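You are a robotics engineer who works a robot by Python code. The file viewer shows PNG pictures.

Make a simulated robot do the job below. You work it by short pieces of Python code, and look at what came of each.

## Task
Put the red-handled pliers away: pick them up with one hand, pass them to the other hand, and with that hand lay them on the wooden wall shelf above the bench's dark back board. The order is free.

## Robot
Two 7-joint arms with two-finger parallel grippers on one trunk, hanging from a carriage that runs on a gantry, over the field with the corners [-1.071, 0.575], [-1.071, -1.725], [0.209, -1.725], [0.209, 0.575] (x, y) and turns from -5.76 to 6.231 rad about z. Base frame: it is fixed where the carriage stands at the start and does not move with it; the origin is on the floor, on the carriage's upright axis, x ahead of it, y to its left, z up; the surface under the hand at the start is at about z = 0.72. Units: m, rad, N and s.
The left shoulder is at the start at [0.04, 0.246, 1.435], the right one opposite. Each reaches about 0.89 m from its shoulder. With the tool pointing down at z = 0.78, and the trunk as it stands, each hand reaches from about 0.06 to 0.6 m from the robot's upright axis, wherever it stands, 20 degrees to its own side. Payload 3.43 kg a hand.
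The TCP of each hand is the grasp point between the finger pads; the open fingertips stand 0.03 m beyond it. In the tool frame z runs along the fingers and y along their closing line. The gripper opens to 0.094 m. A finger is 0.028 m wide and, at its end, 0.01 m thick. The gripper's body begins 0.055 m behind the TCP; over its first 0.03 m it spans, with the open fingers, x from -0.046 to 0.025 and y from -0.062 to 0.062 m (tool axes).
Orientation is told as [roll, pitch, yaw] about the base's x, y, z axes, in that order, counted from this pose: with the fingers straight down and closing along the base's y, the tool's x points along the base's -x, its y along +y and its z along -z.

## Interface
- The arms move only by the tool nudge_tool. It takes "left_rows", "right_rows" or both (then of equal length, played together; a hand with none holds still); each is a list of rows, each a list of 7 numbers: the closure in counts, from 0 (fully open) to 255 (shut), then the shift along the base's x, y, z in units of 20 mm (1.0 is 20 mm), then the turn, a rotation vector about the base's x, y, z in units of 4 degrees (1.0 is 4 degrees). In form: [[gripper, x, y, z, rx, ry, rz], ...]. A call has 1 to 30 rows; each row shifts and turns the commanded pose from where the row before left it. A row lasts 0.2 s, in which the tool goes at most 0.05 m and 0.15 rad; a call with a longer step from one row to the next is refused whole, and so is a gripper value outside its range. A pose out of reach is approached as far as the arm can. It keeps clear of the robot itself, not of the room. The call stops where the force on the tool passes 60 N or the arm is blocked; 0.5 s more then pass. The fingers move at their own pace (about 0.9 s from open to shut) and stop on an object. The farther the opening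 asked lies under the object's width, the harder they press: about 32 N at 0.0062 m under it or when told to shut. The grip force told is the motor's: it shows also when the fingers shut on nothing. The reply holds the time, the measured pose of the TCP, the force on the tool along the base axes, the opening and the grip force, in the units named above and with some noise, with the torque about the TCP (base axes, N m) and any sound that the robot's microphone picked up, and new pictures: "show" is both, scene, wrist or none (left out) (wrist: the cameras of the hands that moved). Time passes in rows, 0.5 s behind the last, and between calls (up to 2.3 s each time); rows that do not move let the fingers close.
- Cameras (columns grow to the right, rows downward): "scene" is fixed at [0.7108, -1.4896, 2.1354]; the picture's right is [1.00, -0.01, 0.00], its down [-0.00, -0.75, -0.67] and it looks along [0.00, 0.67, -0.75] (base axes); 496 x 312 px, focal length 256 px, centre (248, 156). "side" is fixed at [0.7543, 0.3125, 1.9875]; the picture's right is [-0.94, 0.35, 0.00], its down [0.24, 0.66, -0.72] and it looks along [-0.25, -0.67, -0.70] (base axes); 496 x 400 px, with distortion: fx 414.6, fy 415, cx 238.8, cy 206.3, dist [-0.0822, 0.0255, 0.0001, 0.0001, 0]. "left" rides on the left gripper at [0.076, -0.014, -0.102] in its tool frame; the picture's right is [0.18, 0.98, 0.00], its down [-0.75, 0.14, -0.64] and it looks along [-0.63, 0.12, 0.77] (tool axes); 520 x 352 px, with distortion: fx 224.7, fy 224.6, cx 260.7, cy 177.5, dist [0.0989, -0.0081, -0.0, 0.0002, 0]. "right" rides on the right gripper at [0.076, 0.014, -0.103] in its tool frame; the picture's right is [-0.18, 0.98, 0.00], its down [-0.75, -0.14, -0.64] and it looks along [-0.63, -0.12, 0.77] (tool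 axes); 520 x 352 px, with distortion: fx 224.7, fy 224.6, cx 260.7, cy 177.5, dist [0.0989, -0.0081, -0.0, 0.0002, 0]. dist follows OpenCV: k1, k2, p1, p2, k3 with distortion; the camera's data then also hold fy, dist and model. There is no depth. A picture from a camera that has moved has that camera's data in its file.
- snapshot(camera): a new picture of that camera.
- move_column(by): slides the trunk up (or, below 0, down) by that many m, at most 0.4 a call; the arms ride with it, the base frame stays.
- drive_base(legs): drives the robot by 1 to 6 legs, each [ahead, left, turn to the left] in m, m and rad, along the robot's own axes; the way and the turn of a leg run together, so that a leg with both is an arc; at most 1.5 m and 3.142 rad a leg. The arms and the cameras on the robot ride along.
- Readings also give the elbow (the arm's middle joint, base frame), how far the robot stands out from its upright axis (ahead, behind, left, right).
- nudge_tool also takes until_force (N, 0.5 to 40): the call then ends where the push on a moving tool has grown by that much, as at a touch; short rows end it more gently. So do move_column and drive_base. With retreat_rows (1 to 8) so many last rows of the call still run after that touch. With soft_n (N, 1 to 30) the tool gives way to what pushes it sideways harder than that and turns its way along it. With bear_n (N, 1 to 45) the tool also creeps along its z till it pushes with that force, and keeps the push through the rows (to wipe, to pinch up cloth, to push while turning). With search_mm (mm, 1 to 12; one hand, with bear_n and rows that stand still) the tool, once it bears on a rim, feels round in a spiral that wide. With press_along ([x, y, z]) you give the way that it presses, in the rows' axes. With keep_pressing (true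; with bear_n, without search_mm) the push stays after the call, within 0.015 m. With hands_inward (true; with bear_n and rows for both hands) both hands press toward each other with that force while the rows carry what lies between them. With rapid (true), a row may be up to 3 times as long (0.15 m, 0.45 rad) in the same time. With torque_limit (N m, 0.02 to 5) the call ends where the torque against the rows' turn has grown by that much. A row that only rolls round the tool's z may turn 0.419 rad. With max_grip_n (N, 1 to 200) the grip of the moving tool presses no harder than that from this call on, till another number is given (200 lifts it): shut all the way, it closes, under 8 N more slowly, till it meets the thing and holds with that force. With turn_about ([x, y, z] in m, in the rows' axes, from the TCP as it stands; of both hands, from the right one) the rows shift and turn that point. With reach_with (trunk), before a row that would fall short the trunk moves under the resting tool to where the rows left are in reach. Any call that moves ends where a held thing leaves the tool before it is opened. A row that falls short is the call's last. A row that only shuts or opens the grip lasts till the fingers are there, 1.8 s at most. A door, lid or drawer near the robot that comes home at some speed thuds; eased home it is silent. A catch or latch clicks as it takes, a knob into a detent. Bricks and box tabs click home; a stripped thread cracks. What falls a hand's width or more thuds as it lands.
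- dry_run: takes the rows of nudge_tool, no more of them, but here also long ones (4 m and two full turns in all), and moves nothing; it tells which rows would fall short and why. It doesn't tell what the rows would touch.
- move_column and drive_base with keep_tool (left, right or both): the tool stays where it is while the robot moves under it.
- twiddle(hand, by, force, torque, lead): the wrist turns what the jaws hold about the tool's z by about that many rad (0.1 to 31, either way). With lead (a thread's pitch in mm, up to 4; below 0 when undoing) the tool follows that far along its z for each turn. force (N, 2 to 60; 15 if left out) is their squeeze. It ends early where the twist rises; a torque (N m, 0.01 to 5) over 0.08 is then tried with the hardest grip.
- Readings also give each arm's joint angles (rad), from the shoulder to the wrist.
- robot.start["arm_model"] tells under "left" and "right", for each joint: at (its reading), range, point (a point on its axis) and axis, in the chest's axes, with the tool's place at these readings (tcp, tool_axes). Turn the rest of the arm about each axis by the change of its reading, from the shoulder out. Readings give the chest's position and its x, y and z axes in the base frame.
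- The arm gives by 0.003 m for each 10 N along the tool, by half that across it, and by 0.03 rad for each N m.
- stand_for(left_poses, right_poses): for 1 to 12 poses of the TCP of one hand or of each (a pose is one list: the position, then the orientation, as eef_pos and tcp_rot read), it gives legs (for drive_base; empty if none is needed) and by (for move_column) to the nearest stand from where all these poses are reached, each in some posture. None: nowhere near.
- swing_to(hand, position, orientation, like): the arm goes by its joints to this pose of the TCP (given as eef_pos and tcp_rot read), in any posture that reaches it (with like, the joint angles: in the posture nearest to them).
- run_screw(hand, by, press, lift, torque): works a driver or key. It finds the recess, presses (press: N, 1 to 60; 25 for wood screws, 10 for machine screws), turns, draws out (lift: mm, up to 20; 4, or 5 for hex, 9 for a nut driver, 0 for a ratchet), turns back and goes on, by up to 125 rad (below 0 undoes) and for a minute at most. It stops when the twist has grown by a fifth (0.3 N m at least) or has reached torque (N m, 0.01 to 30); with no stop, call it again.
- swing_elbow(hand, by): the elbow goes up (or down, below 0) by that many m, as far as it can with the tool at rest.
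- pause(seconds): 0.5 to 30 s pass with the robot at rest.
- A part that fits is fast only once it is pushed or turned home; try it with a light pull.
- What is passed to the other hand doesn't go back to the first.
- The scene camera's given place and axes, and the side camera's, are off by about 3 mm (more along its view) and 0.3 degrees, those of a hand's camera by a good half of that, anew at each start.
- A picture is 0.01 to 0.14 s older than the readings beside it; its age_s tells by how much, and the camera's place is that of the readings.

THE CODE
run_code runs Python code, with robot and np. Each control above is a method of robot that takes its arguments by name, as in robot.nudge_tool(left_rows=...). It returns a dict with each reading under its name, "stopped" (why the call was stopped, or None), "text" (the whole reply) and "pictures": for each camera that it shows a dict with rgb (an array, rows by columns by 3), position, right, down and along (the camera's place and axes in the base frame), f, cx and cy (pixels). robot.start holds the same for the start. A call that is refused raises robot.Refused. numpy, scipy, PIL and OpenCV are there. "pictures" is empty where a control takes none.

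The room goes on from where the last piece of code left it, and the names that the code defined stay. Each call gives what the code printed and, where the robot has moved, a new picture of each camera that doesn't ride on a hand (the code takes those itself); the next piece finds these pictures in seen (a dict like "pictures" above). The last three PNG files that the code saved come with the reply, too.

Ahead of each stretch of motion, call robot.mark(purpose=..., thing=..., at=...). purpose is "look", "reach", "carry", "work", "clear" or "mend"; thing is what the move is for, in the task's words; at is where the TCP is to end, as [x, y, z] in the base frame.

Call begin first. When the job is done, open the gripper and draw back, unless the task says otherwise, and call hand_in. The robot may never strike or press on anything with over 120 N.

Request:
begin()

```text
The code runs in /workdir/runs/start0.
t: 0.0
left_eef_pos: [0.3893, -0.0512, 1.7196]
left_tcp_rot: [0.0, -0.001, -0.001]
left_contact_force: [0.8, -0.7, 0.5]
left_ft_torque: [0.0, -0.01, 0.01]
left_grip_width: 0.0939
left_grip_force: 0.0
left_joint angles: [2.782, -0.127, -2.313, 0.831, 0.435, 2.011, -1.922]
left_elbow: [0.1776, 0.1835, 1.7364]
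right_eef_pos: [0.3684, -0.4473, 0.9998]
right_tcp_rot: [-0.002, 0.0, 0.0]
right_contact_force: [-0.5, 1.0, -0.9]
right_ft_torque: [0.02, -0.03, 0.01]
right_grip_width: 0.094
right_grip_force: 0.0
right_joint angles: [0.288, 1.171, -0.504, 1.768, -1.459, -0.414, 1.901]
right_elbow: [0.1097, -0.5511, 1.3026]
trunk travel left (down, up): [-0.588, 0.193]
robot x, y, heading: [0.0006, -0.0006, -0.002]
stands out: [0.438, 0.094, 0.31, 0.63]
chest position: [0.0003, -0.0001, 1.4355]
chest axes: [[1.0, 0.0, 0.0], [0.0, 1.0, 0.0], [0.0, 0.0, 1.0]]
at 0 s; pictures: scene, side
```

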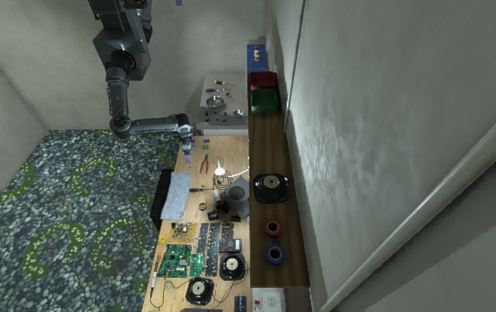

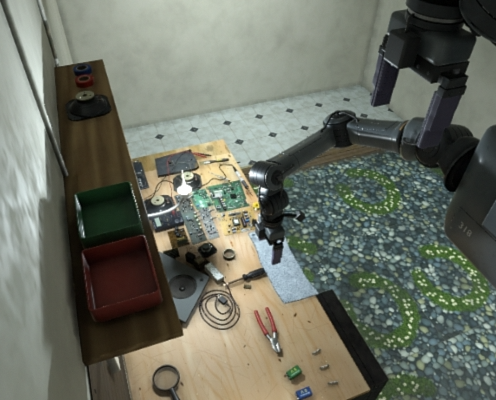

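```python
from PIL import Image
import cv2, json
print(robot.start.keys())
for k,v in robot.start.items():
    if k not in('pictures',): print(k, v)
P={}
for c in ['scene','side','left','right']:
    r=robot.snapshot(camera=c)
    P[c]=r['pictures'][c]
    print(c,{k:v for k,v in P[c].items() if k!='rgb'})
def save(p,name,s=3,crop=None):
    a=p['rgb'] if isinstance(p,dict) else p
    if crop: a=a[crop[1]:crop[3],crop[0]:crop[2]]
    Image.fromarray(np.asarray(a,dtype=np.uint8)).resize((int(a.shape[1]*s),int(a.shape[0]*s)),Image.BICUBIC).save(name)
save(P['scene'],'a.png');save(P['side'],'b.png');save(P['right'],'c.png',2)
```

```text
dict_keys(['stopped', 'text', 't', 'left_eef_pos', 'left_tcp_rot', 'left_contact_force', 'left_ft_torque', 'left_grip_width', 'left_grip_force', 'left_joint angles', 'left_elbow', 'right_eef_pos', 'right_tcp_rot', 'right_contact_force', 'right_ft_torque', 'right_grip_width', 'right_grip_force', 'right_joint angles', 'right_elbow', 'trunk travel left (down, up)', 'robot x, y, heading', 'stands out', 'chest position', 'chest axes', 'pictures', 'arm_model'])
stopped None
text t: 0.0
left_eef_pos: [0.3893, -0.0512, 1.7196]
left_tcp_rot: [0.0, -0.001, -0.001]
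left_contact_force: [0.8, -0.7, 0.5]
left_ft_torque: [0.0, -0.01, 0.01]
left_grip_width: 0.0939
left_grip_force: 0.0
left_joint angles: [2.782, -0.127, -2.313, 0.831, 0.435, 2.011, -1.922]
left_elbow: [0.1776, 0.1835, 1.7364]
right_eef_pos: [0.3684, -0.4473, 0.9998]
right_tcp_rot: [-0.002, 0.0, 0.0]
right_contact_force: [-0.5, 1.0, -0.9]
right_ft_torque: [0.02, -0.03, 0.01]
right_grip_width: 0.094
right_grip_force: 0.0
right_joint angles: [0.288, 1.171, -0.504, 1.768, -1.459, -0.414, 1.901]
right_elbow: [0.1097, -0.5511, 1.3026]
trunk travel left (down, up): [-0.588, 0.193]
robot x, y, heading: [0.0006, -0.0006, -0.002]
stands out: [0.438, 0.094, 0.31, 0.63]
chest position: [0.0003, -0.0001, 1.4355]
chest axes: [[1.0, 0.0, 0.0], [0.0, 1.0, 0.0], [0.0, 0.0, 1.0]]
t 0.0
left_eef_pos [0.3893, -0.0512, 1.7196]
left_tcp_rot [0.0, -0.001, -0.001]
left_contact_force [0.8, -0.7, 0.5]
left_ft_torque [0.0, -0.01, 0.01]
left_grip_width 0.0939
left_grip_force 0.0
left_joint angles [2.782, -0.127, -2.313, 0.831, 0.435, 2.011, -1.922]
left_elbow [0.1776, 0.1835, 1.7364]
right_eef_pos [0.3684, -0.4473, 0.9998]
right_tcp_rot [-0.002, 0.0, 0.0]
right_contact_force [-0.5, 1.0, -0.9]
right_ft_torque [0.02, -0.03, 0.01]
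right_grip_width 0.094
right_grip_force 0.0
right_joint angles [0.288, 1.171, -0.504, 1.768, -1.459, -0.414, 1.901]
right_elbow [0.1097, -0.5511, 1.3026]
trunk travel left (down, up) [-0.588, 0.193]
robot x, y, heading [0.0006, -0.0006, -0.002]
stands out [0.438, 0.094, 0.31, 0.63]
chest position [0.0003, -0.0001, 1.4355]
chest axes [[1.0, 0.0, 0.0], [0.0, 1.0, 0.0], [0.0, 0.0, 1.0]]
arm_model {'left': {'at': [2.78188, -0.12723, -2.31256, 0.83078, 0.43494, 2.00992, -1.92213], 'range': [[-1.15192, 2.96706], [-0.40143, 2.56563], [-2.56563, 2.56563], [0.03491, 2.51327], [-1.46608, 1.46608], [-2.00713, 2.00713], [-3.00197, 3.00197]], 'point': [[0.04, 0.1732, 0.0], [0.04, 0.2462, 0.0], [0.0755, 0.2333, 0.0944], [0.177, 0.1803, 0.3044], [0.3644, 0.0158, 0.4419], [0.3887, -0.0506, 0.4752], [0.3887, -0.0507, 0.4202]], 'axis': [[0.0, -1.0, 0.0], [-0.936, 0.0, 0.3519], [-0.3491, 0.1269, -0.9285], [0.7202, 0.6702, -0.1792], [0.1465, -0.3995, -0.905], [0.9389, 0.3442, 0.0], [-0.0001, 0.0003, 1.0]], 'slides': [False, False, False, False, False, False, False], 'tcp': [0.3887, -0.0507, 0.2852], 'tool_axes': [[-1.0, 0.0, -0.0001], [0.0, 1.0, -0.0003], [0.0001, -0.0003, -1.0]]}, 'right': {'at': [0.2885, 1.17164, -0.50492, 1.76802, -1.45962, -0.41312, 1.90136], 'range': [[-1.15192, 2.96706], [-0.40143, 2.56563], [-2.56563, 2.56563], [0.03491, 2.51327], [-1.46608, 1.46608], [-2.00713, 2.00713], [-3.00197, 3.00197]], 'point': [[0.04, -0.1732, 0.0], [0.04, -0.2462, 0.0], [0.0512, -0.3398, -0.0379], [0.1077, -0.5525, -0.1318], [0.3789, -0.4762, -0.1731], [0.3687, -0.4467, -0.2447], [0.3688, -0.4467, -0.2997]], 'axis': [[0.0, -1.0, 0.0], [-0.9587, 0.0, -0.2846], [0.1106, -0.9214, -0.3726], [0.2343, -0.3402, 0.9107], [0.2978, -0.8666, -0.4003], [0.9457, 0.325, -0.0001], [0.0003, -0.0012, -1.0]],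 'slides': [False, False, False, False, False, False, False], 'tcp': [0.3688, -0.4469, -0.4347], 'tool_axes': [[-1.0, -0.0004, -0.0003], [-0.0004, 1.0, -0.0012], [0.0003, -0.0012, -1.0]]}}
scene {'position': array([ 0.7108, -1.4896,  2.1354]), 'right': array([ 1.    , -0.0062,  0.    ]), 'down': array([-0.0046, -0.7462, -0.6657]), 'along': array([ 0.0041,  0.6656, -0.7463]), 'f': 256.1, 'cx': 248.0, 'cy': 156.0, 'age_s': 0.092}
side {'position': array([0.7543, 0.3125, 1.9875]), 'right': array([-0.9382,  0.3461,  0.    ]), 'down': array([ 0.2417,  0.6552, -0.7157]), 'along': array([-0.2477, -0.6715, -0.6984]), 'f': 414.6, 'cx': 238.8, 'cy': 206.3, 'fy': 415.0, 'dist': array([-0.0822,  0.0255,  0.0001,  0.0001,  0.    ]), 'model': 'radial', 'age_s': 0.12}
left {'position': array([ 0.3124, -0.0641,  1.8231]), 'right': array([-1.838e-01,  9.830e-01,  1.000e-04]), 'down': array([0.7536, 0.1409, 0.6421]), 'along': array([ 0.6311,  0.1182, -0.7666]), 'f': 224.7, 'cx': 260.7, 'cy': 177.5, 'fy': 224.6, 'dist': array([ 0.0989, -0.0081, -0.    ,  0.0002,  0.    ]), 'model': 'radial', 'age_s': 0.051}
right {'position': array([ 0.2921, -0.4328,  1.1028]), 'right': array([ 0.1846,  0.9828, -0.0015]), 'down': array([ 0.754 , -0.1406,  0.6417]), 'along': array([ 0.6304, -0.1195, -0.767 ]), 'f': 224.7, 'cx': 260.7, 'cy': 177.5, 'fy': 224.6, 'dist': array([ 0.0989, -0.0081, -0.    ,  0.0002,  0.    ]), 'model': 'radial', 'age_s': 0.036}
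at 0 s; pictures: a.png, b.png, c.png
```

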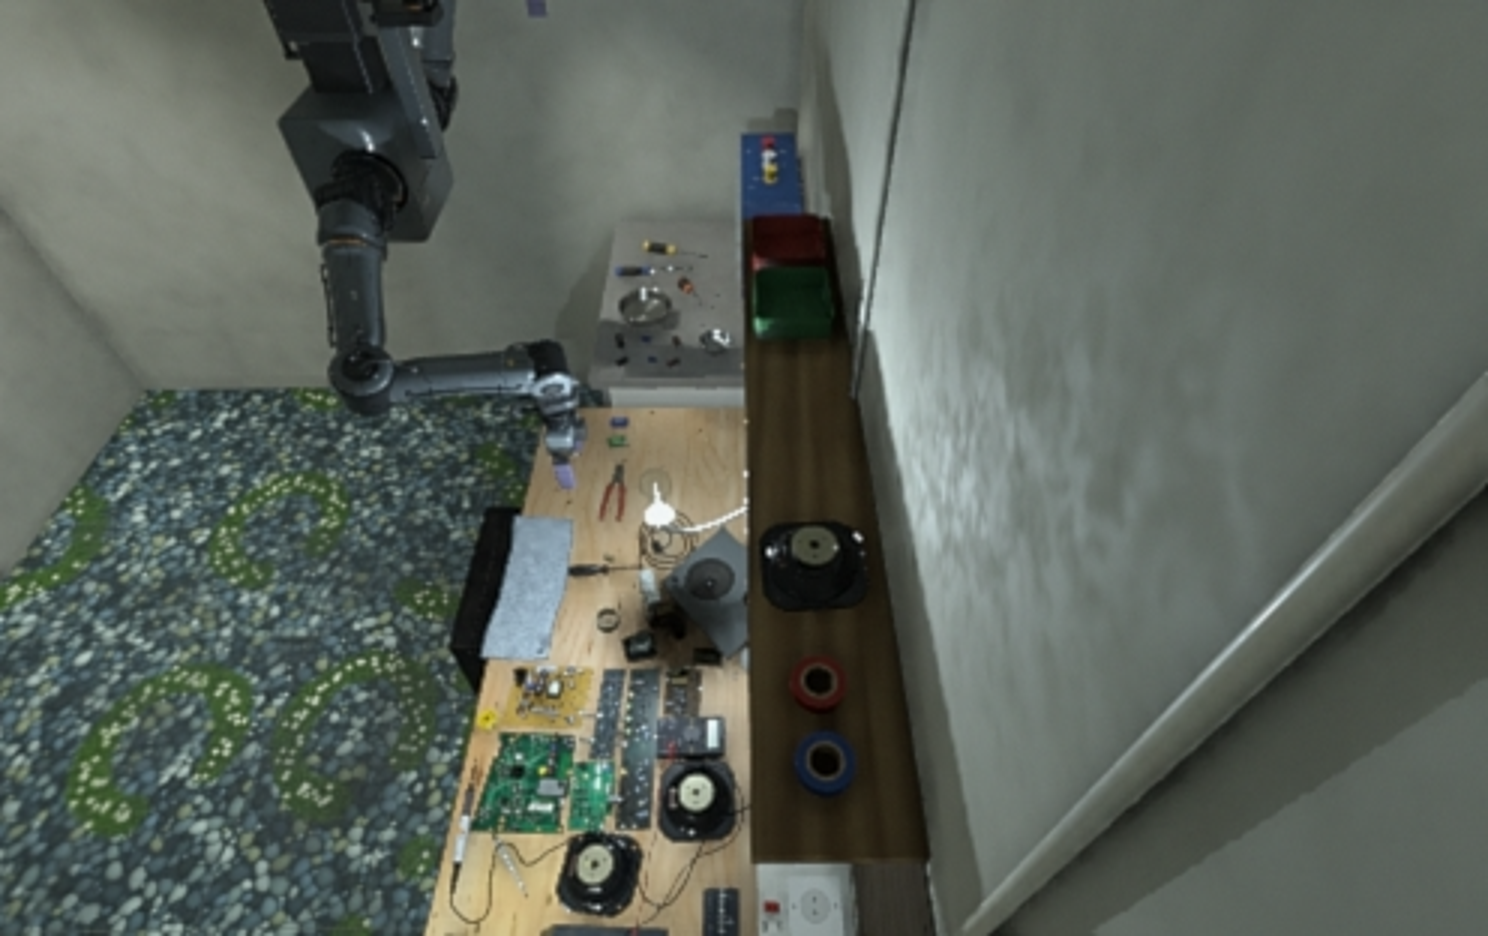

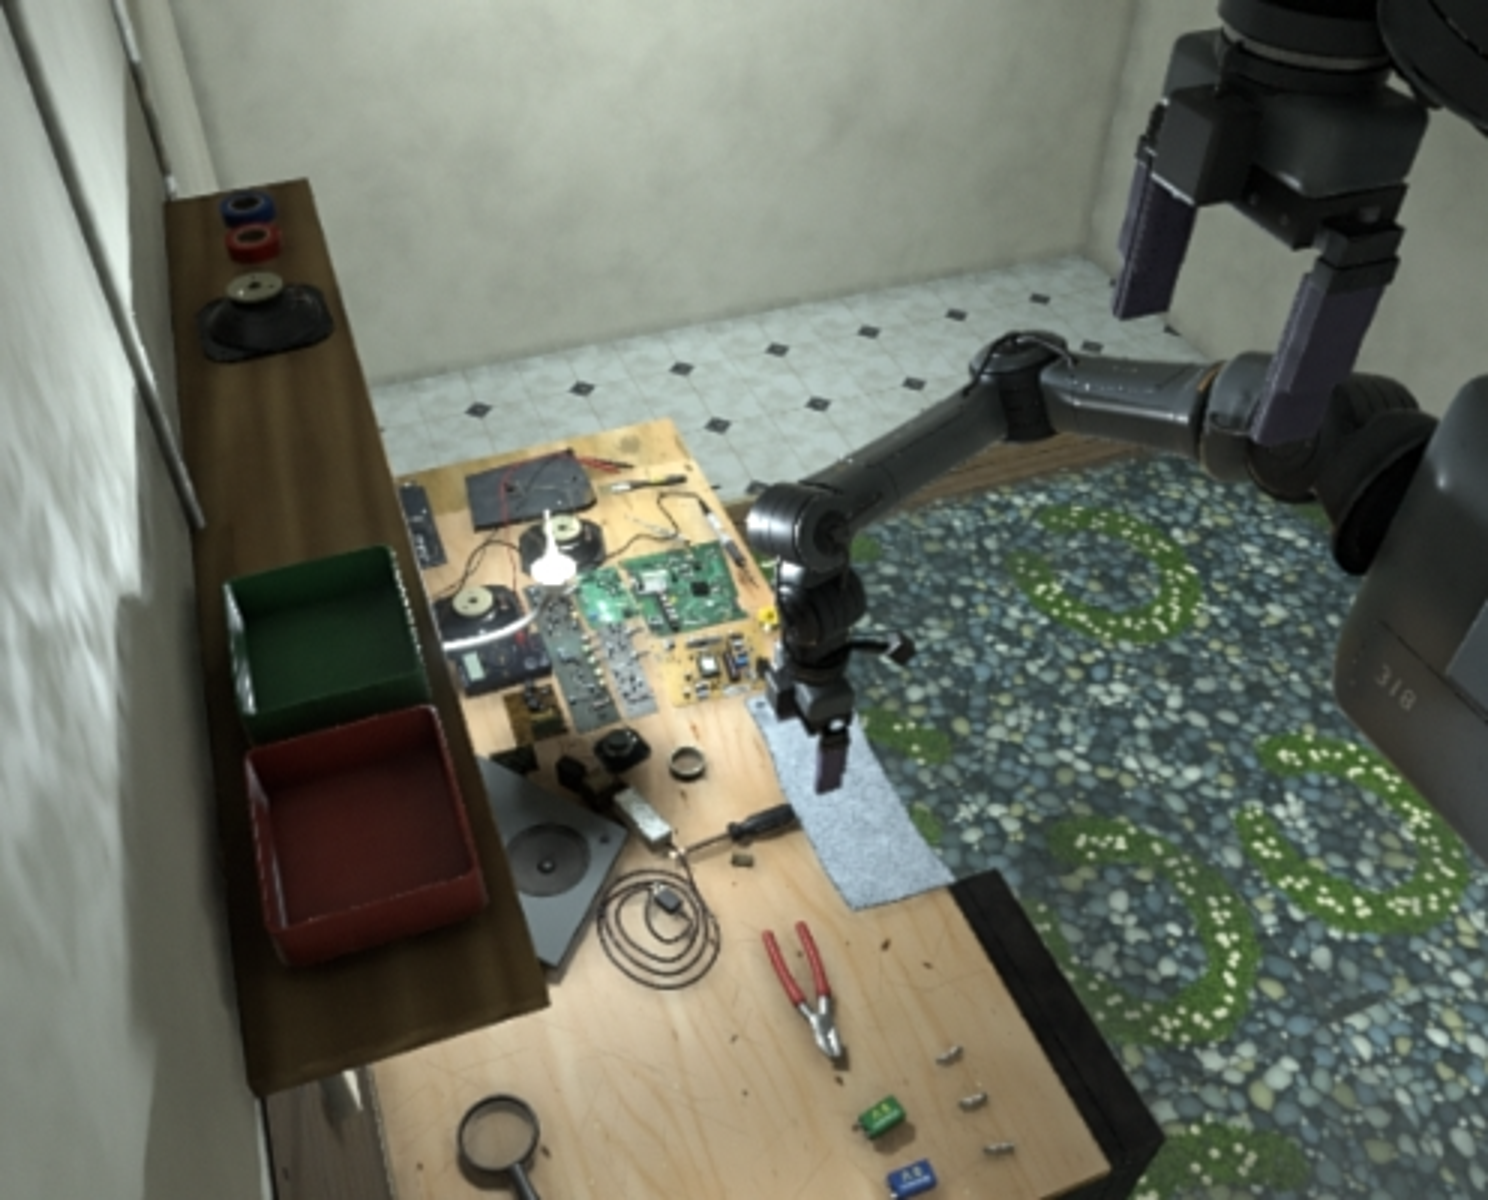

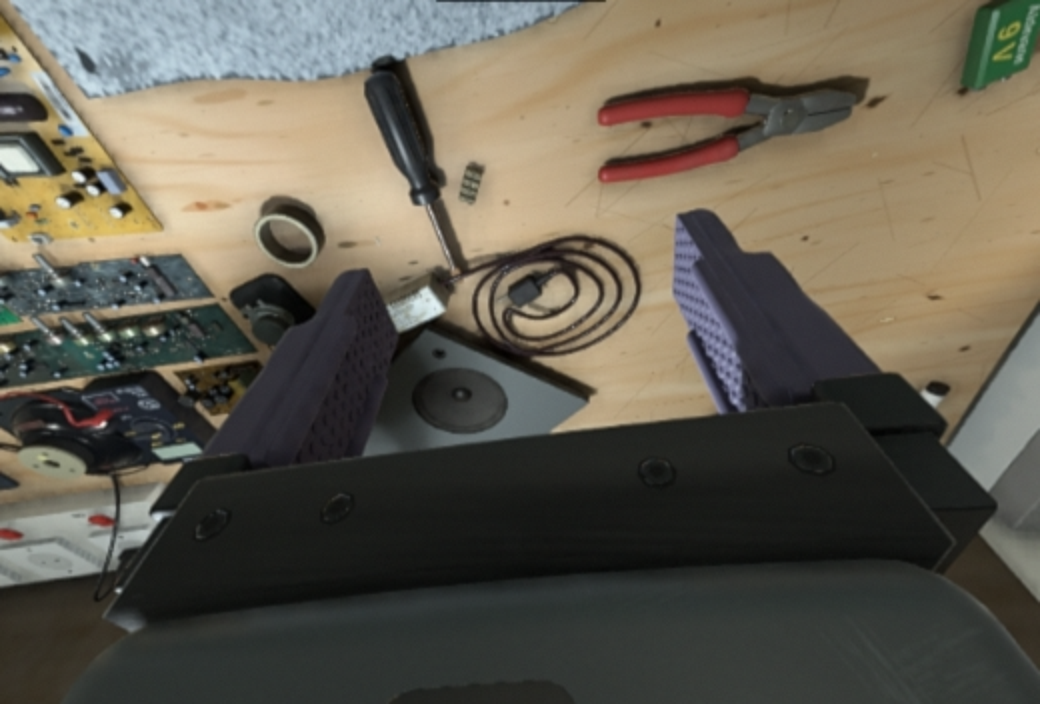

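```python
save(P['left'],'a.png',2.5)
save(P['right'],'b.png',7,(285,20,455,110))
save(P['side'],'c.png',10,(235,295,305,370))
```

```text
at 0 s; pictures: a.png, b.png, c.png
```

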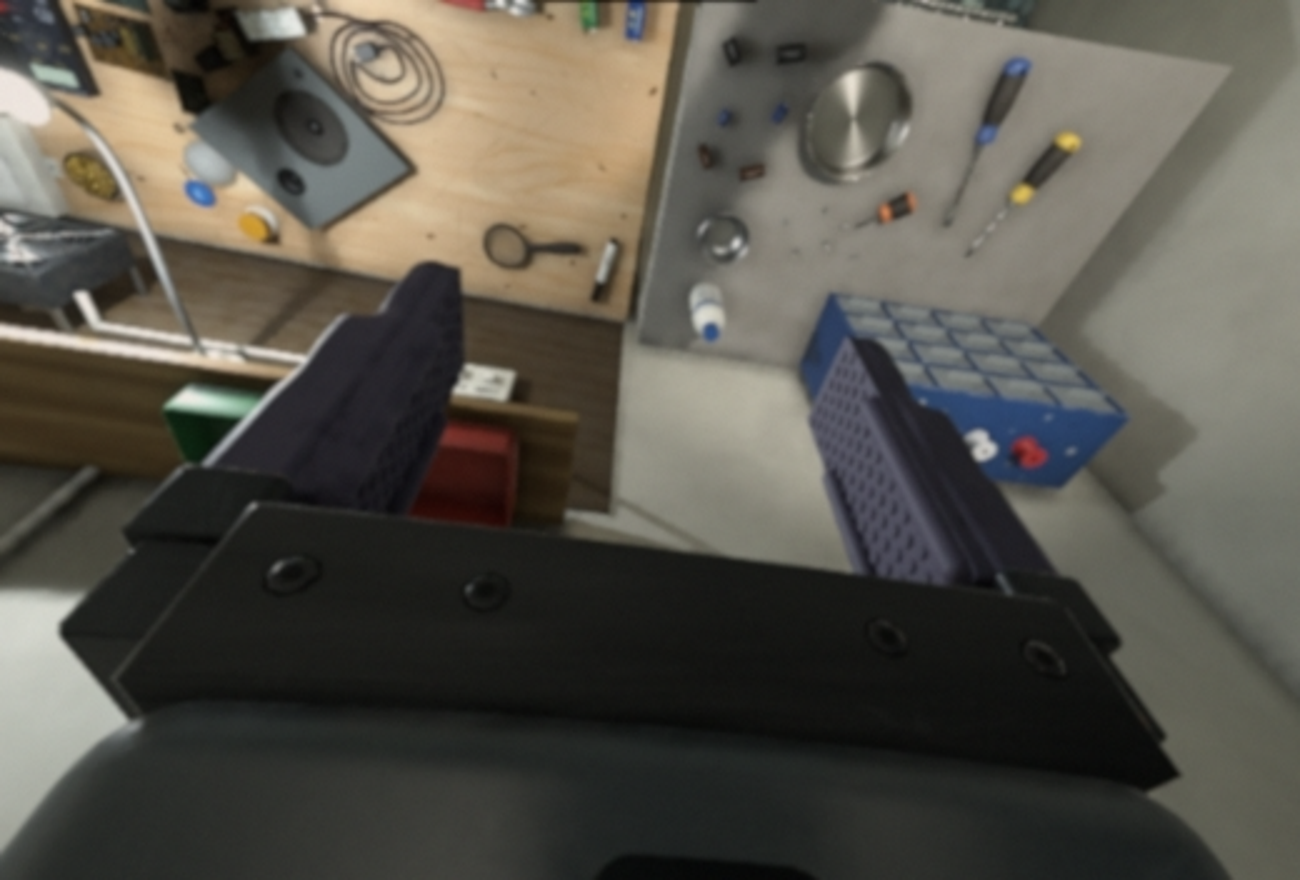

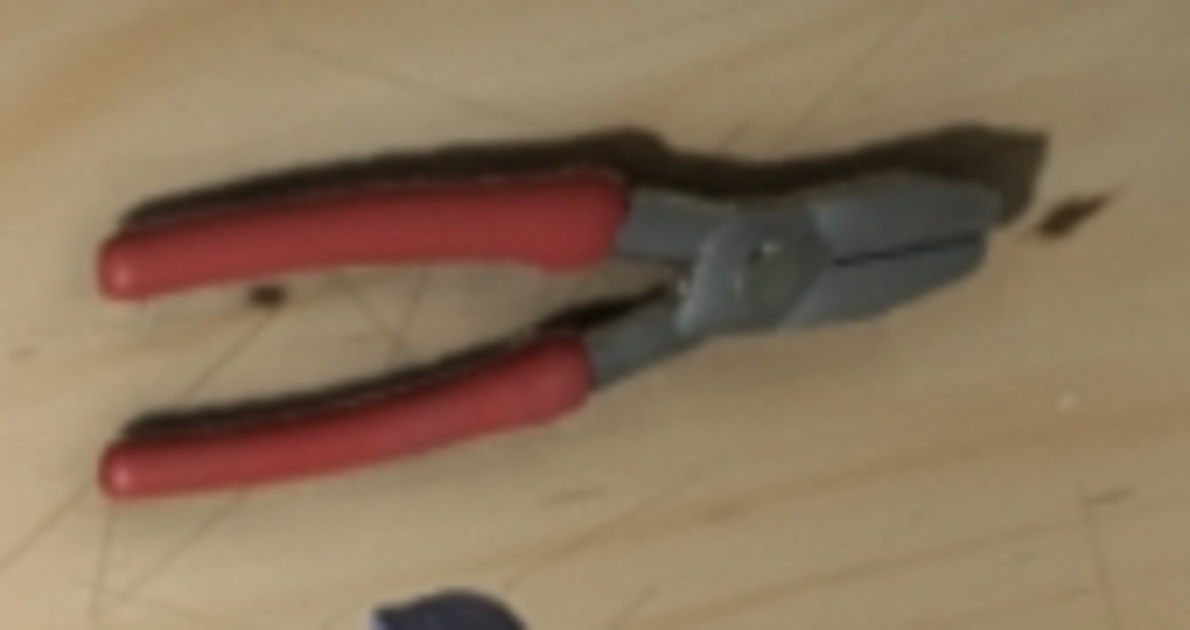

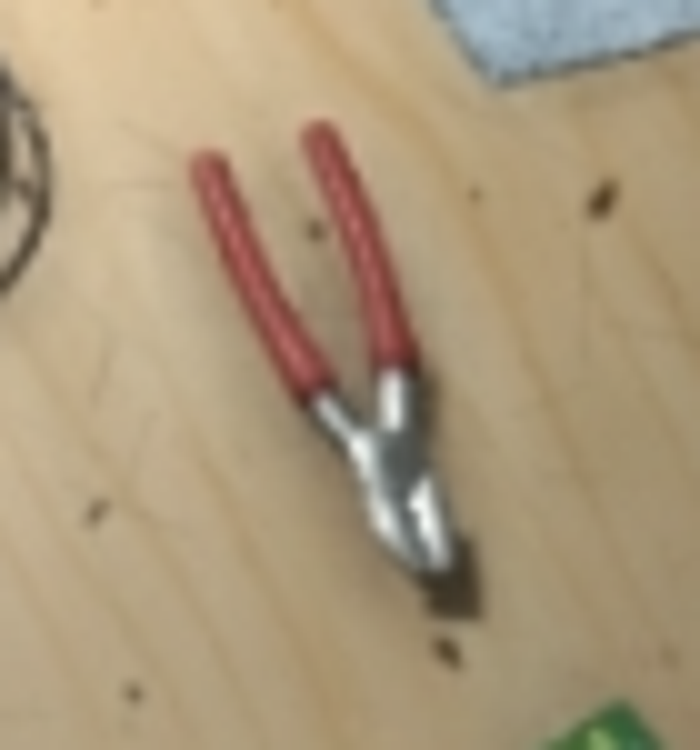

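```python
from scipy.spatial.transform import Rotation as Rot
np.set_printoptions(precision=4,suppress=True,linewidth=160)
def KD(p):
    K=np.array([[p['f'],0,p['cx']],[0,p.get('fy',p['f']),p['cy']],[0,0,1.]])
    return K,np.array(p.get('dist',np.zeros(5)),float)
def Rc(p): return np.array([p['right'],p['down'],p['along']]).T
def ray(p,uv):
    K,D=KD(p)
    n=cv2.undistortPoints(np.array([[uv]],float),K,D)[0,0]
    d=Rc(p)@np.array([n[0],n[1],1]); return np.array(p['position']),d/np.linalg.norm(d)
def onz(p,uv,z):
    o,d=ray(p,uv); return o+d*(z-o[2])/d[2]
def proj(p,X):
    K,D=KD(p); X=np.atleast_2d(X)
    c=(X-p['position'])@Rc(p)
    return cv2.projectPoints(c.astype(float),np.zeros(3),np.zeros(3),K,D)[0][:,0]
def tri(*obs):
    A=np.zeros((3,3));b=np.zeros(3);rs=[]
    for p,uv in obs:
        o,d=ray(p,uv);M=np.eye(3)-np.outer(d,d);A+=M;b+=M@o;rs.append((o,M))
    X=np.linalg.solve(A,b);return X,[round(float(np.linalg.norm(M@(X-o))),4) for o,M in rs]
def px(u,v,s,o=(0,0)): return ((u+.5)/s-.5+o[0],(v+.5)/s-.5+o[1])
R_=lambda u,v:(P['right'],px(u,v,7,(285,20)))
S_=lambda u,v:(P['side'],px(u,v,10,(235,295)))
print('h1 end',tri(R_(115,268),S_(320,135)))
print('h2 end',tri(R_(118,470),S_(208,166)))
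print('h1 front',tri(R_(620,220),S_(397,370)))
print('h2 front',tri(R_(590,365),S_(318,398)))
print('pivot',tri(R_(760,265),S_(392,465)))
print('tip',tri(R_(990,230),S_(437,570)))
print('knot',tri(R_(1062,218),S_(447,652)))
print('knot2',tri(R_(266,296),S_(316,230)))
C3=lambda u,v:(P['scene'],px(u,v,3))
S3=lambda u,v:(P['side'],px(u,v,3))
L_=lambda u,v:(P['left'],px(u,v,2.5))
print('shelf front -y corner',tri(C3(752,862),S3(307,179)))
print('shelf back -y corner',tri(C3(929,862),S3(165,201)))
print('shelf front +y corner',tri(C3(744,220),S3(549,1002),L_(577,415)))
print('speaker top',tri(C3(814,545),S3(255,286)))
print('red tape',tri(C3(819,681),S3(253,237)))
print('lamp',tri(C3(659,514),S3(553,568)))
print('green front -y top',tri(C3(755,316),S3(392,547)))
print('green back -y top',tri(C3(835,316),S3(224,584)))
print('pipe end',tri(C3(855,397),S3(199,525)))
save(P['scene'],'a.png',6,(200,60,330,230))
save(P['side'],'b.png',5,(30,50,210,260))
save(P['side'],'c.png',10,(150,135,250,185))
```

```text
h1 end (array([ 0.3886, -0.3909,  0.7204]), [0.0023, 0.0023])
h2 end (array([ 0.4302, -0.3928,  0.7204]), [0.0024, 0.0024])
h1 front (array([ 0.4008, -0.2925,  0.7298]), [0.0041, 0.0041])
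h2 front (array([ 0.4287, -0.2934,  0.7267]), [0.0043, 0.0043])
pivot (array([ 0.4158, -0.2627,  0.7275]), [0.0037, 0.0037])
tip (array([ 0.418 , -0.2224,  0.7313]), [0.0035, 0.0035])
knot (array([ 0.4232, -0.2014,  0.7178]), [0.0031, 0.0031])
knot2 (array([ 0.4026, -0.3587,  0.7154]), [0.0031, 0.0031])
shelf front -y corner (array([ 0.7216, -1.2731,  1.3062]), [0.0025, 0.0025])
shelf back -y corner (array([ 0.8967, -1.2744,  1.3078]), [0.0021, 0.0021])
shelf front +y corner (array([ 0.7177, -0.0739,  1.303 ]), [0.0041, 0.004, 0.0055])
speaker top (array([ 0.8033, -0.921 ,  1.3546]), [0.0027, 0.0027])
red tape (array([ 0.7989, -1.0908,  1.3276]), [0.002, 0.002])
lamp (array([ 0.5732, -0.6725,  1.1038]), [0.0044, 0.0044])
green front -y top (array([ 0.7368, -0.4571,  1.357 ]), [0.0031, 0.0031])
green back -y top (array([ 0.8668, -0.4585,  1.3577]), [0.0011, 0.0011])
pipe end (array([ 0.8904, -0.6025,  1.3098]), [0.0013, 0.0013])
at 0 s; pictures: a.png, b.png, c.png
```

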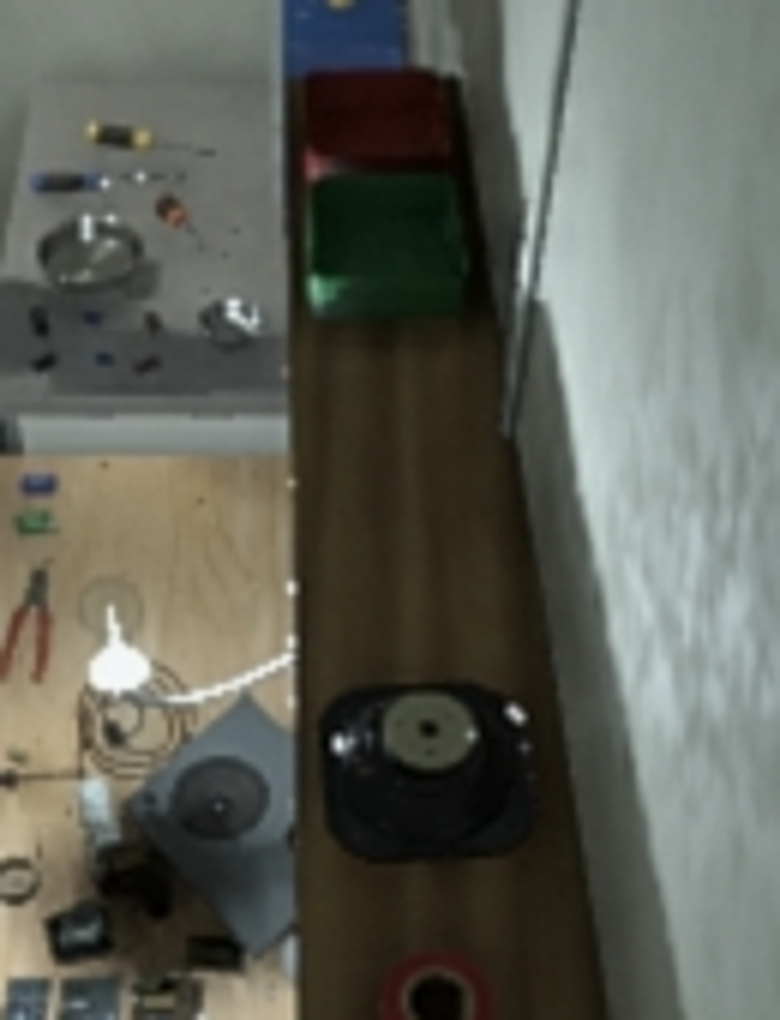

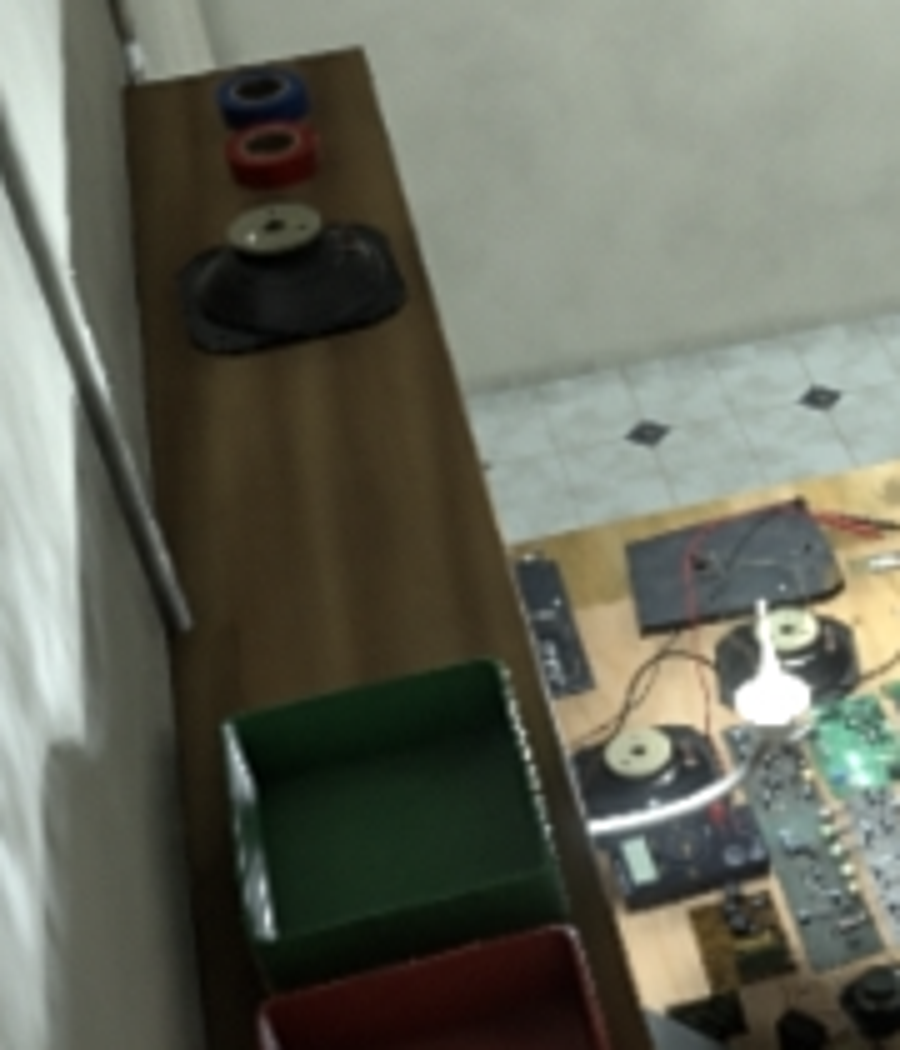

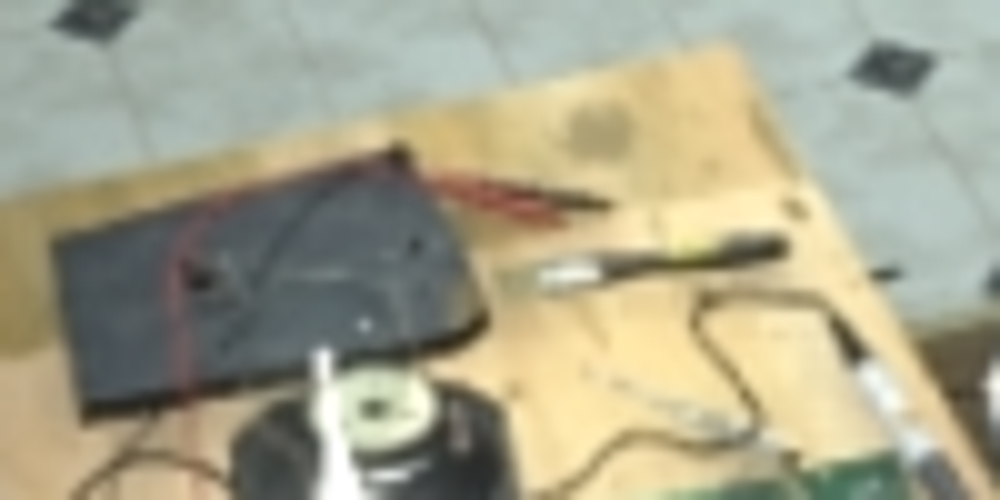

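```python
def ortho(p,O,U,V,ur,vr,res=0.0002,grid=0.01):
    us=np.arange(ur[0],ur[1],res);vs=np.arange(vr[0],vr[1],res)
    uu,vv=np.meshgrid(us,vs)
    X=np.array(O)+uu.reshape(-1,1)*np.array(U)+vv.reshape(-1,1)*np.array(V)
    c=(X-p['position'])@Rc(p);K,D=KD(p)
    x=c[:,0]/c[:,2];y=c[:,1]/c[:,2];r2=x*x+y*y;k=1+D[0]*r2+D[1]*r2*r2
    xd=x*k+2*D[2]*x*y+D[3]*(r2+2*x*x);yd=y*k+D[2]*(r2+2*y*y)+2*D[3]*x*y
    mx=(K[0,0]*xd+K[0,2]).reshape(uu.shape).astype(np.float32);my=(K[1,1]*yd+K[1,2]).reshape(uu.shape).astype(np.float32)
    im=cv2.remap(np.asarray(p['rgb'],np.uint8),mx,my,cv2.INTER_CUBIC);ov=im.copy()
    for g in np.arange(np.ceil(ur[0]/grid),ur[1]/grid):
        i=int(round((g*grid-ur[0])/res));cv2.line(ov,(i,0),(i,im.shape[0]),(0,255,255),1);cv2.putText(im,'%d'%round(g*grid*1000),(i+2,12),0,0.4,(0,0,255),1)
    for g in np.arange(np.ceil(vr[0]/grid),vr[1]/grid):
        i=int(round((g*grid-vr[0])/res));cv2.line(ov,(0,i),(im.shape[1],i),(0,255,255),1);cv2.putText(im,'%d'%round(g*grid*1000),(2,i-2),0,0.4,(0,0,255),1)
    return cv2.addWeighted(im,0.75,ov,0.25,0)
a=ortho(P['right'],[0,0,0.726],[0,1,0],[1,0,0],(-0.42,-0.19),(0.365,0.465))
b=ortho(P['side'],[0,0,0.726],[0,1,0],[1,0,0],(-0.42,-0.19),(0.365,0.465))
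save(np.vstack([a,b]),'a.png',1)

AM=robot.start['arm_model']
R0=np.diag([-1.,1,-1])
def Rof(rpy): return Rot.from_euler('xyz',rpy).as_matrix()@R0
def rpyof(R): return Rot.from_matrix(R@R0.T).as_euler('xyz')
def fk(h,q,pts=False):
    m=AM[h];R=np.eye(3);t=np.zeros(3);ps=[]
    for i in range(7):
        a=np.array(m['axis'][i]);a/=np.linalg.norm(a);p=np.array(m['point'][i]);ps.append(R@p+t)
        Ri=Rot.from_rotvec(a*(q[i]-m['at'][i])).as_matrix()
        t=t+R@(p-Ri@p);R=R@Ri
    out=(R@np.array(m['tcp'])+t,R@np.array(m['tool_axes']).T)
    return out+(np.array(ps),) if pts else out
from scipy.optimize import least_squares
def ik(h,p,R,q0,chest=(0,0,1.4355),w=0.01):
    rg=np.array(AM[h]['range']);p=np.array(p)-chest;q0=np.clip(q0,rg[:,0]+1e-3,rg[:,1]-1e-3)
    def f(q):
        a,b=fk(h,q);return np.r_[(a-p)*5,Rot.from_matrix(b@R.T).as_rotvec(),w*(q-q0)]
    s=least_squares(f,q0,bounds=(rg[:,0],rg[:,1]),max_nfev=60)
    return s.x,np.linalg.norm(s.fun[:6]),np.min(np.minimum(s.x-rg[:,0],rg[:,1]-s.x))
for h in('left','right'): print(h,fk(h,np.zeros(7),True))
```

```text
left (array([ 0.0399,  0.2463, -0.89  ]), array([[-1.    ,  0.0001,  0.    ],
       [ 0.0001,  1.    ,  0.    ],
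       [-0.    ,  0.    , -1.    ]]), array([[ 0.04  ,  0.1732,  0.    ],
       [ 0.04  ,  0.2462,  0.    ],
       [ 0.04  ,  0.2462, -0.1017],
       [ 0.0713,  0.2462, -0.3388],
       [ 0.04  ,  0.2462, -0.6218],
       [ 0.04  ,  0.2462, -0.7   ],
       [ 0.0399,  0.2462, -0.755 ]]))
right (array([ 0.0402, -0.2462, -0.89  ]), array([[-1.    , -0.    ,  0.0002],
       [-0.    ,  1.    ,  0.0001],
       [-0.0002,  0.0001, -1.    ]]), array([[ 0.04  , -0.1732,  0.    ],
       [ 0.04  , -0.2462,  0.    ],
       [ 0.04  , -0.2462, -0.1016],
       [ 0.0713, -0.2462, -0.3388],
       [ 0.0402, -0.2462, -0.6218],
       [ 0.0401, -0.2461, -0.7   ],
       [ 0.0402, -0.2462, -0.755 ]]))
at 0 s; pictures: a.png
```

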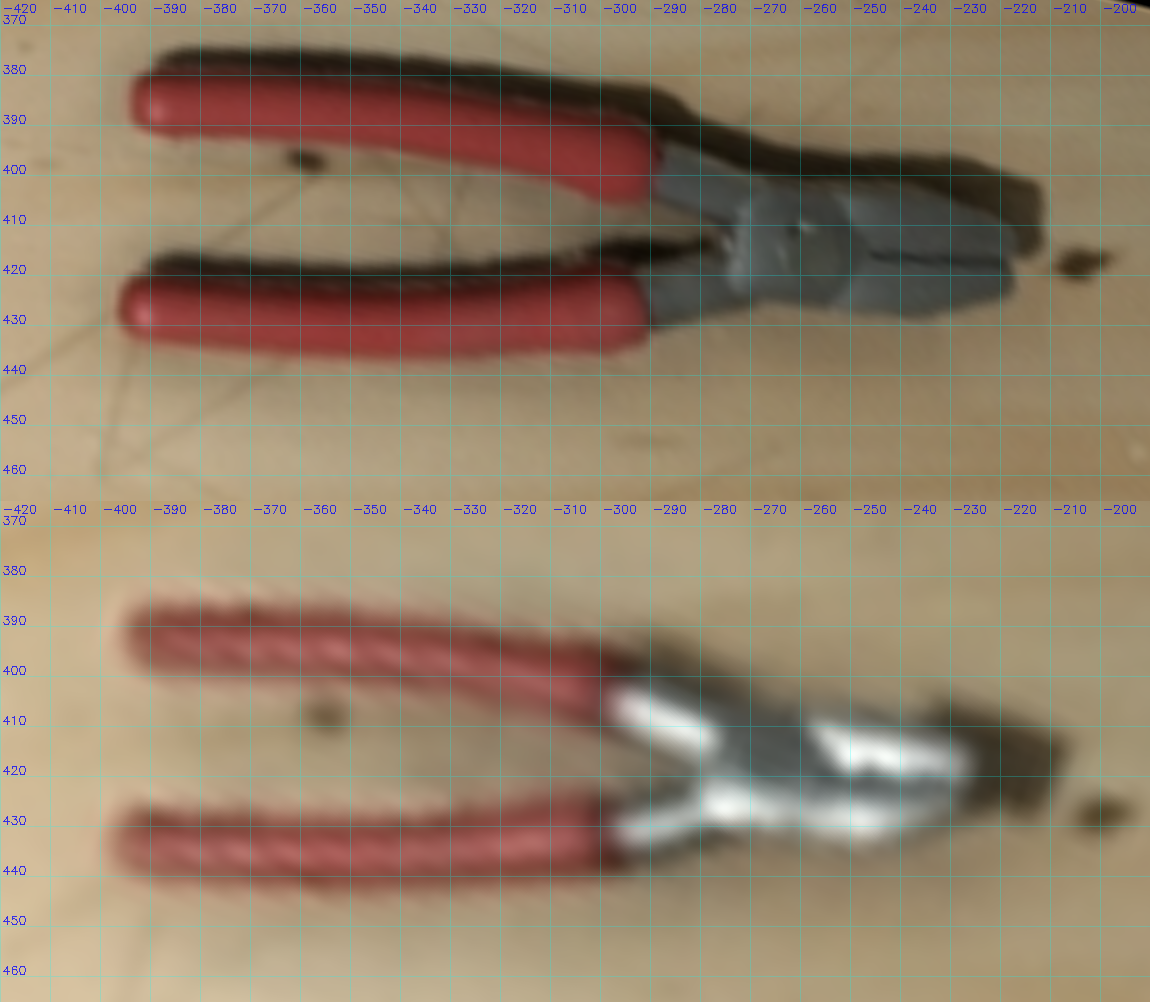

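```python
last=robot.start
def pose(h,r=None):
    r=r or last; return np.array(r[h+'_eef_pos']),Rof(r[h+'_tcp_rot'])
def Rx(a): return Rot.from_euler('x',a,degrees=True).as_matrix()
def Ry(a): return Rot.from_euler('y',a,degrees=True).as_matrix()
def Rz(a): return Rot.from_euler('z',a,degrees=True).as_matrix()
def bez(pts,s):
    pts=[np.array(p,float) for p in pts]
    while len(pts)>1: pts=[a+(b-a)*s for a,b in zip(pts,pts[1:])]
    return pts[0]
def ease(t): return 0.5-0.5*np.cos(np.pi*np.clip(t,0,1))
def path(pts,Ra,Rb,n,rwin=(0,1)):
    rv=Rot.from_matrix(Rb@Ra.T).as_rotvec();out=[]
    for i in range(n+1):
        t=i/n;out.append((bez(pts,ease(t)),Rot.from_rotvec(rv*ease((t-rwin[0])/(rwin[1]-rwin[0]))).as_matrix()@Ra))
    return out
def rows(ps,g,g1=None):
    out=[];n=len(ps)-1
    for i,((p,R),(q,S)) in enumerate(zip(ps,ps[1:])):
        gg=g if g1 is None else g+(g1-g)*(i+1)/n
        out.append([float(round(gg))]+[float(x) for x in np.r_[(q-p)/0.02,np.degrees(Rot.from_matrix(S@R.T).as_rotvec())/4]])
    return out
def track(h,ps,q,chest=(0,0,1.4355)):
    for i,(p,R) in enumerate(ps):
        q,e,m=ik(h,p,R,np.array(q),chest)
        if i%4==0 or i==len(ps)-1: print(i,np.round(q,2),round(e,3),round(m,2),np.round(fk(h,q,True)[2][3]+chest,2))
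    return q
pr,Rr=pose('right');pl,Rl=pose('left')
Rg=Rz(86.3)@R0;G=np.array([0.410,-0.352,0.751])
RHr=Rx(90)@Rz(90)@R0;RHl=Rx(-90)@Rz(90)@R0
H=np.array([0.40,-0.08,1.24])
p1=path([pr,G+[0,0,0.13],G+[0,0,0.06]],Rr,Rg,17)
p2=path([p1[-1][0],G],Rg,Rg,4)
p3=path([G,G+[0,0,0.25],H],Rg,RHr,22,(0.15,1))
q=track('right',p1+p2,last['right_joint angles']);q=track('right',p3,q)
HL=H+[0,0.046,0.042]
p4=path([pl,HL+[0,0.17,0.1],HL+[0,0.08,0]],Rl,RHl,24)
print('left');ql=track('left',p4+[(HL,RHl)],last['left_joint angles'])
RP=Rz(90)@R0
p5=path([HL,[0.42,-0.03,1.40],[0.61,-0.0,1.41]],RHl,RP,20)
ql=track('left',p5+[(np.array([0.61,0,1.336]),RP)],ql)
print(robot.dry_run(right_rows=rows(p1[::2]+[p2[-1]]+p3[2::2],0))['text'])
print(robot.dry_run(left_rows=rows(p4[::2]+p5[::2]+[(np.array([0.61,0,1.336]),RP)],0))['text'])
print(robot.stand_for(left_poses=[[0.795,-0.65,1.336,0,0,1.57],[0.795,-0.65,1.42,0,0,1.57]]))
```

```text
0 [ 0.29  1.17 -0.5   1.77 -1.46 -0.41  1.9 ] 0.0 0.01 [ 0.11 -0.55  1.3 ]
4 [ 0.33  1.08 -0.57  1.7  -1.43 -0.49  1.69] 0.0 0.04 [ 0.12 -0.54  1.28]
8 [ 0.4   0.92 -0.74  1.53 -1.29 -0.58  1.13] 0.0 0.17 [ 0.15 -0.5   1.24]
12 [ 0.47  0.81 -0.92  1.34 -1.11 -0.57  0.5 ] 0.0 0.36 [ 0.17 -0.48  1.22]
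16 [ 0.5   0.77 -1.02  1.24 -1.01 -0.53  0.18] 0.0 0.45 [ 0.18 -0.46  1.21]
20 [ 0.5   0.72 -1.05  1.12 -0.93 -0.5   0.08] 0.0 0.54 [ 0.19 -0.45  1.2 ]
22 [ 0.51  0.65 -1.09  0.98 -0.85 -0.46  0.01] 0.0 0.61 [ 0.19 -0.43  1.19]
0 [ 0.51  0.65 -1.09  0.98 -0.85 -0.46  0.01] 0.0 0.61 [ 0.19 -0.43  1.19]
4 [ 0.5   0.73 -1.05  1.16 -0.95 -0.51  0.11] 0.0 0.51 [ 0.18 -0.45  1.21]
8 [ 0.49  0.93 -0.9   1.5  -1.15 -0.31  0.29] 0.0 0.32 [ 0.16 -0.5   1.25]
12 [ 0.43  1.07 -0.68  1.77 -1.18  0.16  0.44] 0.0 0.29 [ 0.14 -0.53  1.28]
16 [ 0.32  1.01 -0.46  1.95 -1.01  0.49  0.64] 0.0 0.45 [ 0.13 -0.53  1.26]
20 [ 0.27  0.83 -0.4   2.03 -0.87  0.54  0.77] 0.0 0.48 [ 0.13 -0.49  1.21]
22 [ 0.27  0.8  -0.4   2.04 -0.85  0.54  0.78] 0.0 0.48 [ 0.13 -0.48  1.21]
left
0 [ 2.78 -0.13 -2.31  0.83  0.44  2.01 -1.92] 0.0 0.0 [0.18 0.18 1.74]
4 [ 2.83  0.01 -2.36  1.13  0.47  1.82 -1.85] 0.0 0.14 [0.17 0.23 1.75]
8 [ 2.85  0.24 -2.53  1.61  0.48  1.44 -1.8 ] 0.0 0.04 [0.16 0.31 1.75]
12 [ 2.64  0.59 -2.57  1.95  0.23  1.08 -1.92] 0.0 0.0 [0.2  0.42 1.68]
16 [ 2.3   0.85 -2.57  2.08  0.3   0.79 -1.88] 0.0 0.0 [0.23 0.49 1.57]
20 [ 1.98  0.9  -2.52  2.12  0.5   0.57 -1.81] 0.0 0.04 [0.26 0.5  1.5 ]
24 [ 1.85  0.89 -2.49  2.12  0.6   0.48 -1.78] 0.0 0.08 [0.27 0.5  1.47]
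25 [ 1.76  0.68 -2.37  2.09  0.62  0.29 -1.76] 0.0 0.2 [0.32 0.44 1.47]
0 [ 1.76  0.68 -2.37  2.09  0.62  0.29 -1.76] 0.0 0.2 [0.32 0.44 1.47]
4 [ 1.93  0.69 -2.38  2.13  0.46  0.25 -1.66] 0.0 0.19 [0.31 0.45 1.51]
8 [ 2.29  0.59 -2.35  2.08  0.1   0.36 -1.36] 0.0 0.21 [0.28 0.42 1.61]
12 [ 2.49  0.28 -2.38  1.73 -0.19  0.76 -1.25] 0.0 0.19 [0.26 0.32 1.69]
16 [ 2.46 -0.11 -2.57  1.25 -0.37  1.16 -1.4 ] 0.0 0.0 [0.27 0.19 1.68]
20 [ 2.26 -0.31 -2.57  0.79 -1.11  1.28 -2.07] 0.031 0.0 [0.3  0.13 1.62]
21 [ 2.16 -0.26 -2.46  0.86 -1.1   1.09 -2.02] 0.0 0.1 [0.32 0.14 1.59]
every row is in reach
left hand would fall short: row 23 (row 23: joint 3 at its end (1 is at the shoulder); short by 0.007 m and 0.035 rad; another posture of the arm reaches the last pose; with reach_with the robot looks for a place from which the rows are in reach)
{'stopped': None, 'text': 'legs: [[0.2055, -0.525, 0.0], [0.0, 0.0, -0.524]]\nby: 0.0', 'legs': [[0.2055, -0.525, 0.0], [0.0, 0.0, -0.524]], 'by': 0.0, 'pictures': {}}
at 0 s; pictures: scene, side
```

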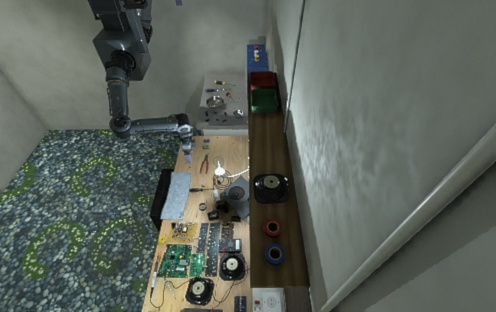

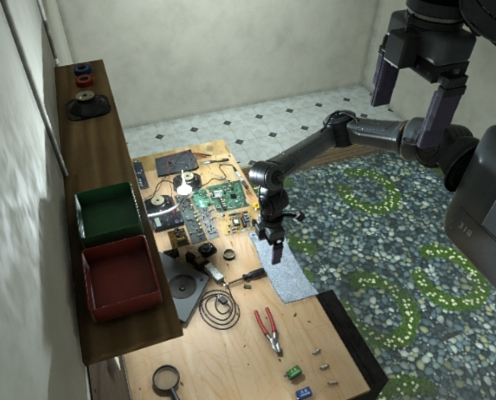

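```python
p5=path([HL,[0.42,0.05,1.40],[0.60,0.18,1.41]],RHl,RP,20)
d=robot.dry_run(left_rows=rows(p4[::2]+p5[::2]+[(np.array([0.60,0.18,1.336]),RP)],0));print(d['text'])
def show(r,h=('left','right')):
    global last; last=r
    print('stopped',r['stopped'],'t',r['t'])
    for l in r['text'].split('\n'):
        if any(l.startswith(x) for x in h) or not l.startswith(('left_','right_','t:','chest axes','trunk')): print(l)
if 'every row is in reach' in d['text']:
    robot.mark(purpose='reach',thing='red-handled pliers',at=[float(x) for x in G])
    p1=path([pr,G+[0,0,0.14],G+[0,0,0.055]],Rr,Rg,17)
    r=robot.nudge_tool(right_rows=rows(p1,0,30),show='wrist');show(r,('right',))
    W1=r['pictures']['right'];save(W1,'a.png',2.5)
    save(ortho(W1,[0,0,0.726],[0,1,0],[1,0,0],(-0.42,-0.19),(0.365,0.465)),'b.png',1)
```

```text
every row is in reach
stopped None t 4.0
right_eef_pos: [0.4116, -0.3519, 0.8062]
right_tcp_rot: [0.001, 0.0, 1.506]
right_contact_force: [-0.1, 0.7, -0.4]
right_ft_torque: [-0.01, -0.01, -0.01]
right_grip_width: 0.0817
right_grip_force: 0.0
right_joint angles: [0.593, 0.787, -1.192, 1.23, -0.96, -0.452, 0.229]
right_elbow: [0.1932, -0.4694, 1.2264]
right joints allow a turn about the tool's z of: [5.76, -3.84]
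robot x, y, heading: [0.0006, -0.0006, -0.002]
stands out: [0.468, 0.094, 0.31, 0.542]
chest position: [0.0003, -0.0001, 1.4351]
at 4 s; pictures: scene, side, a.png, b.png
```

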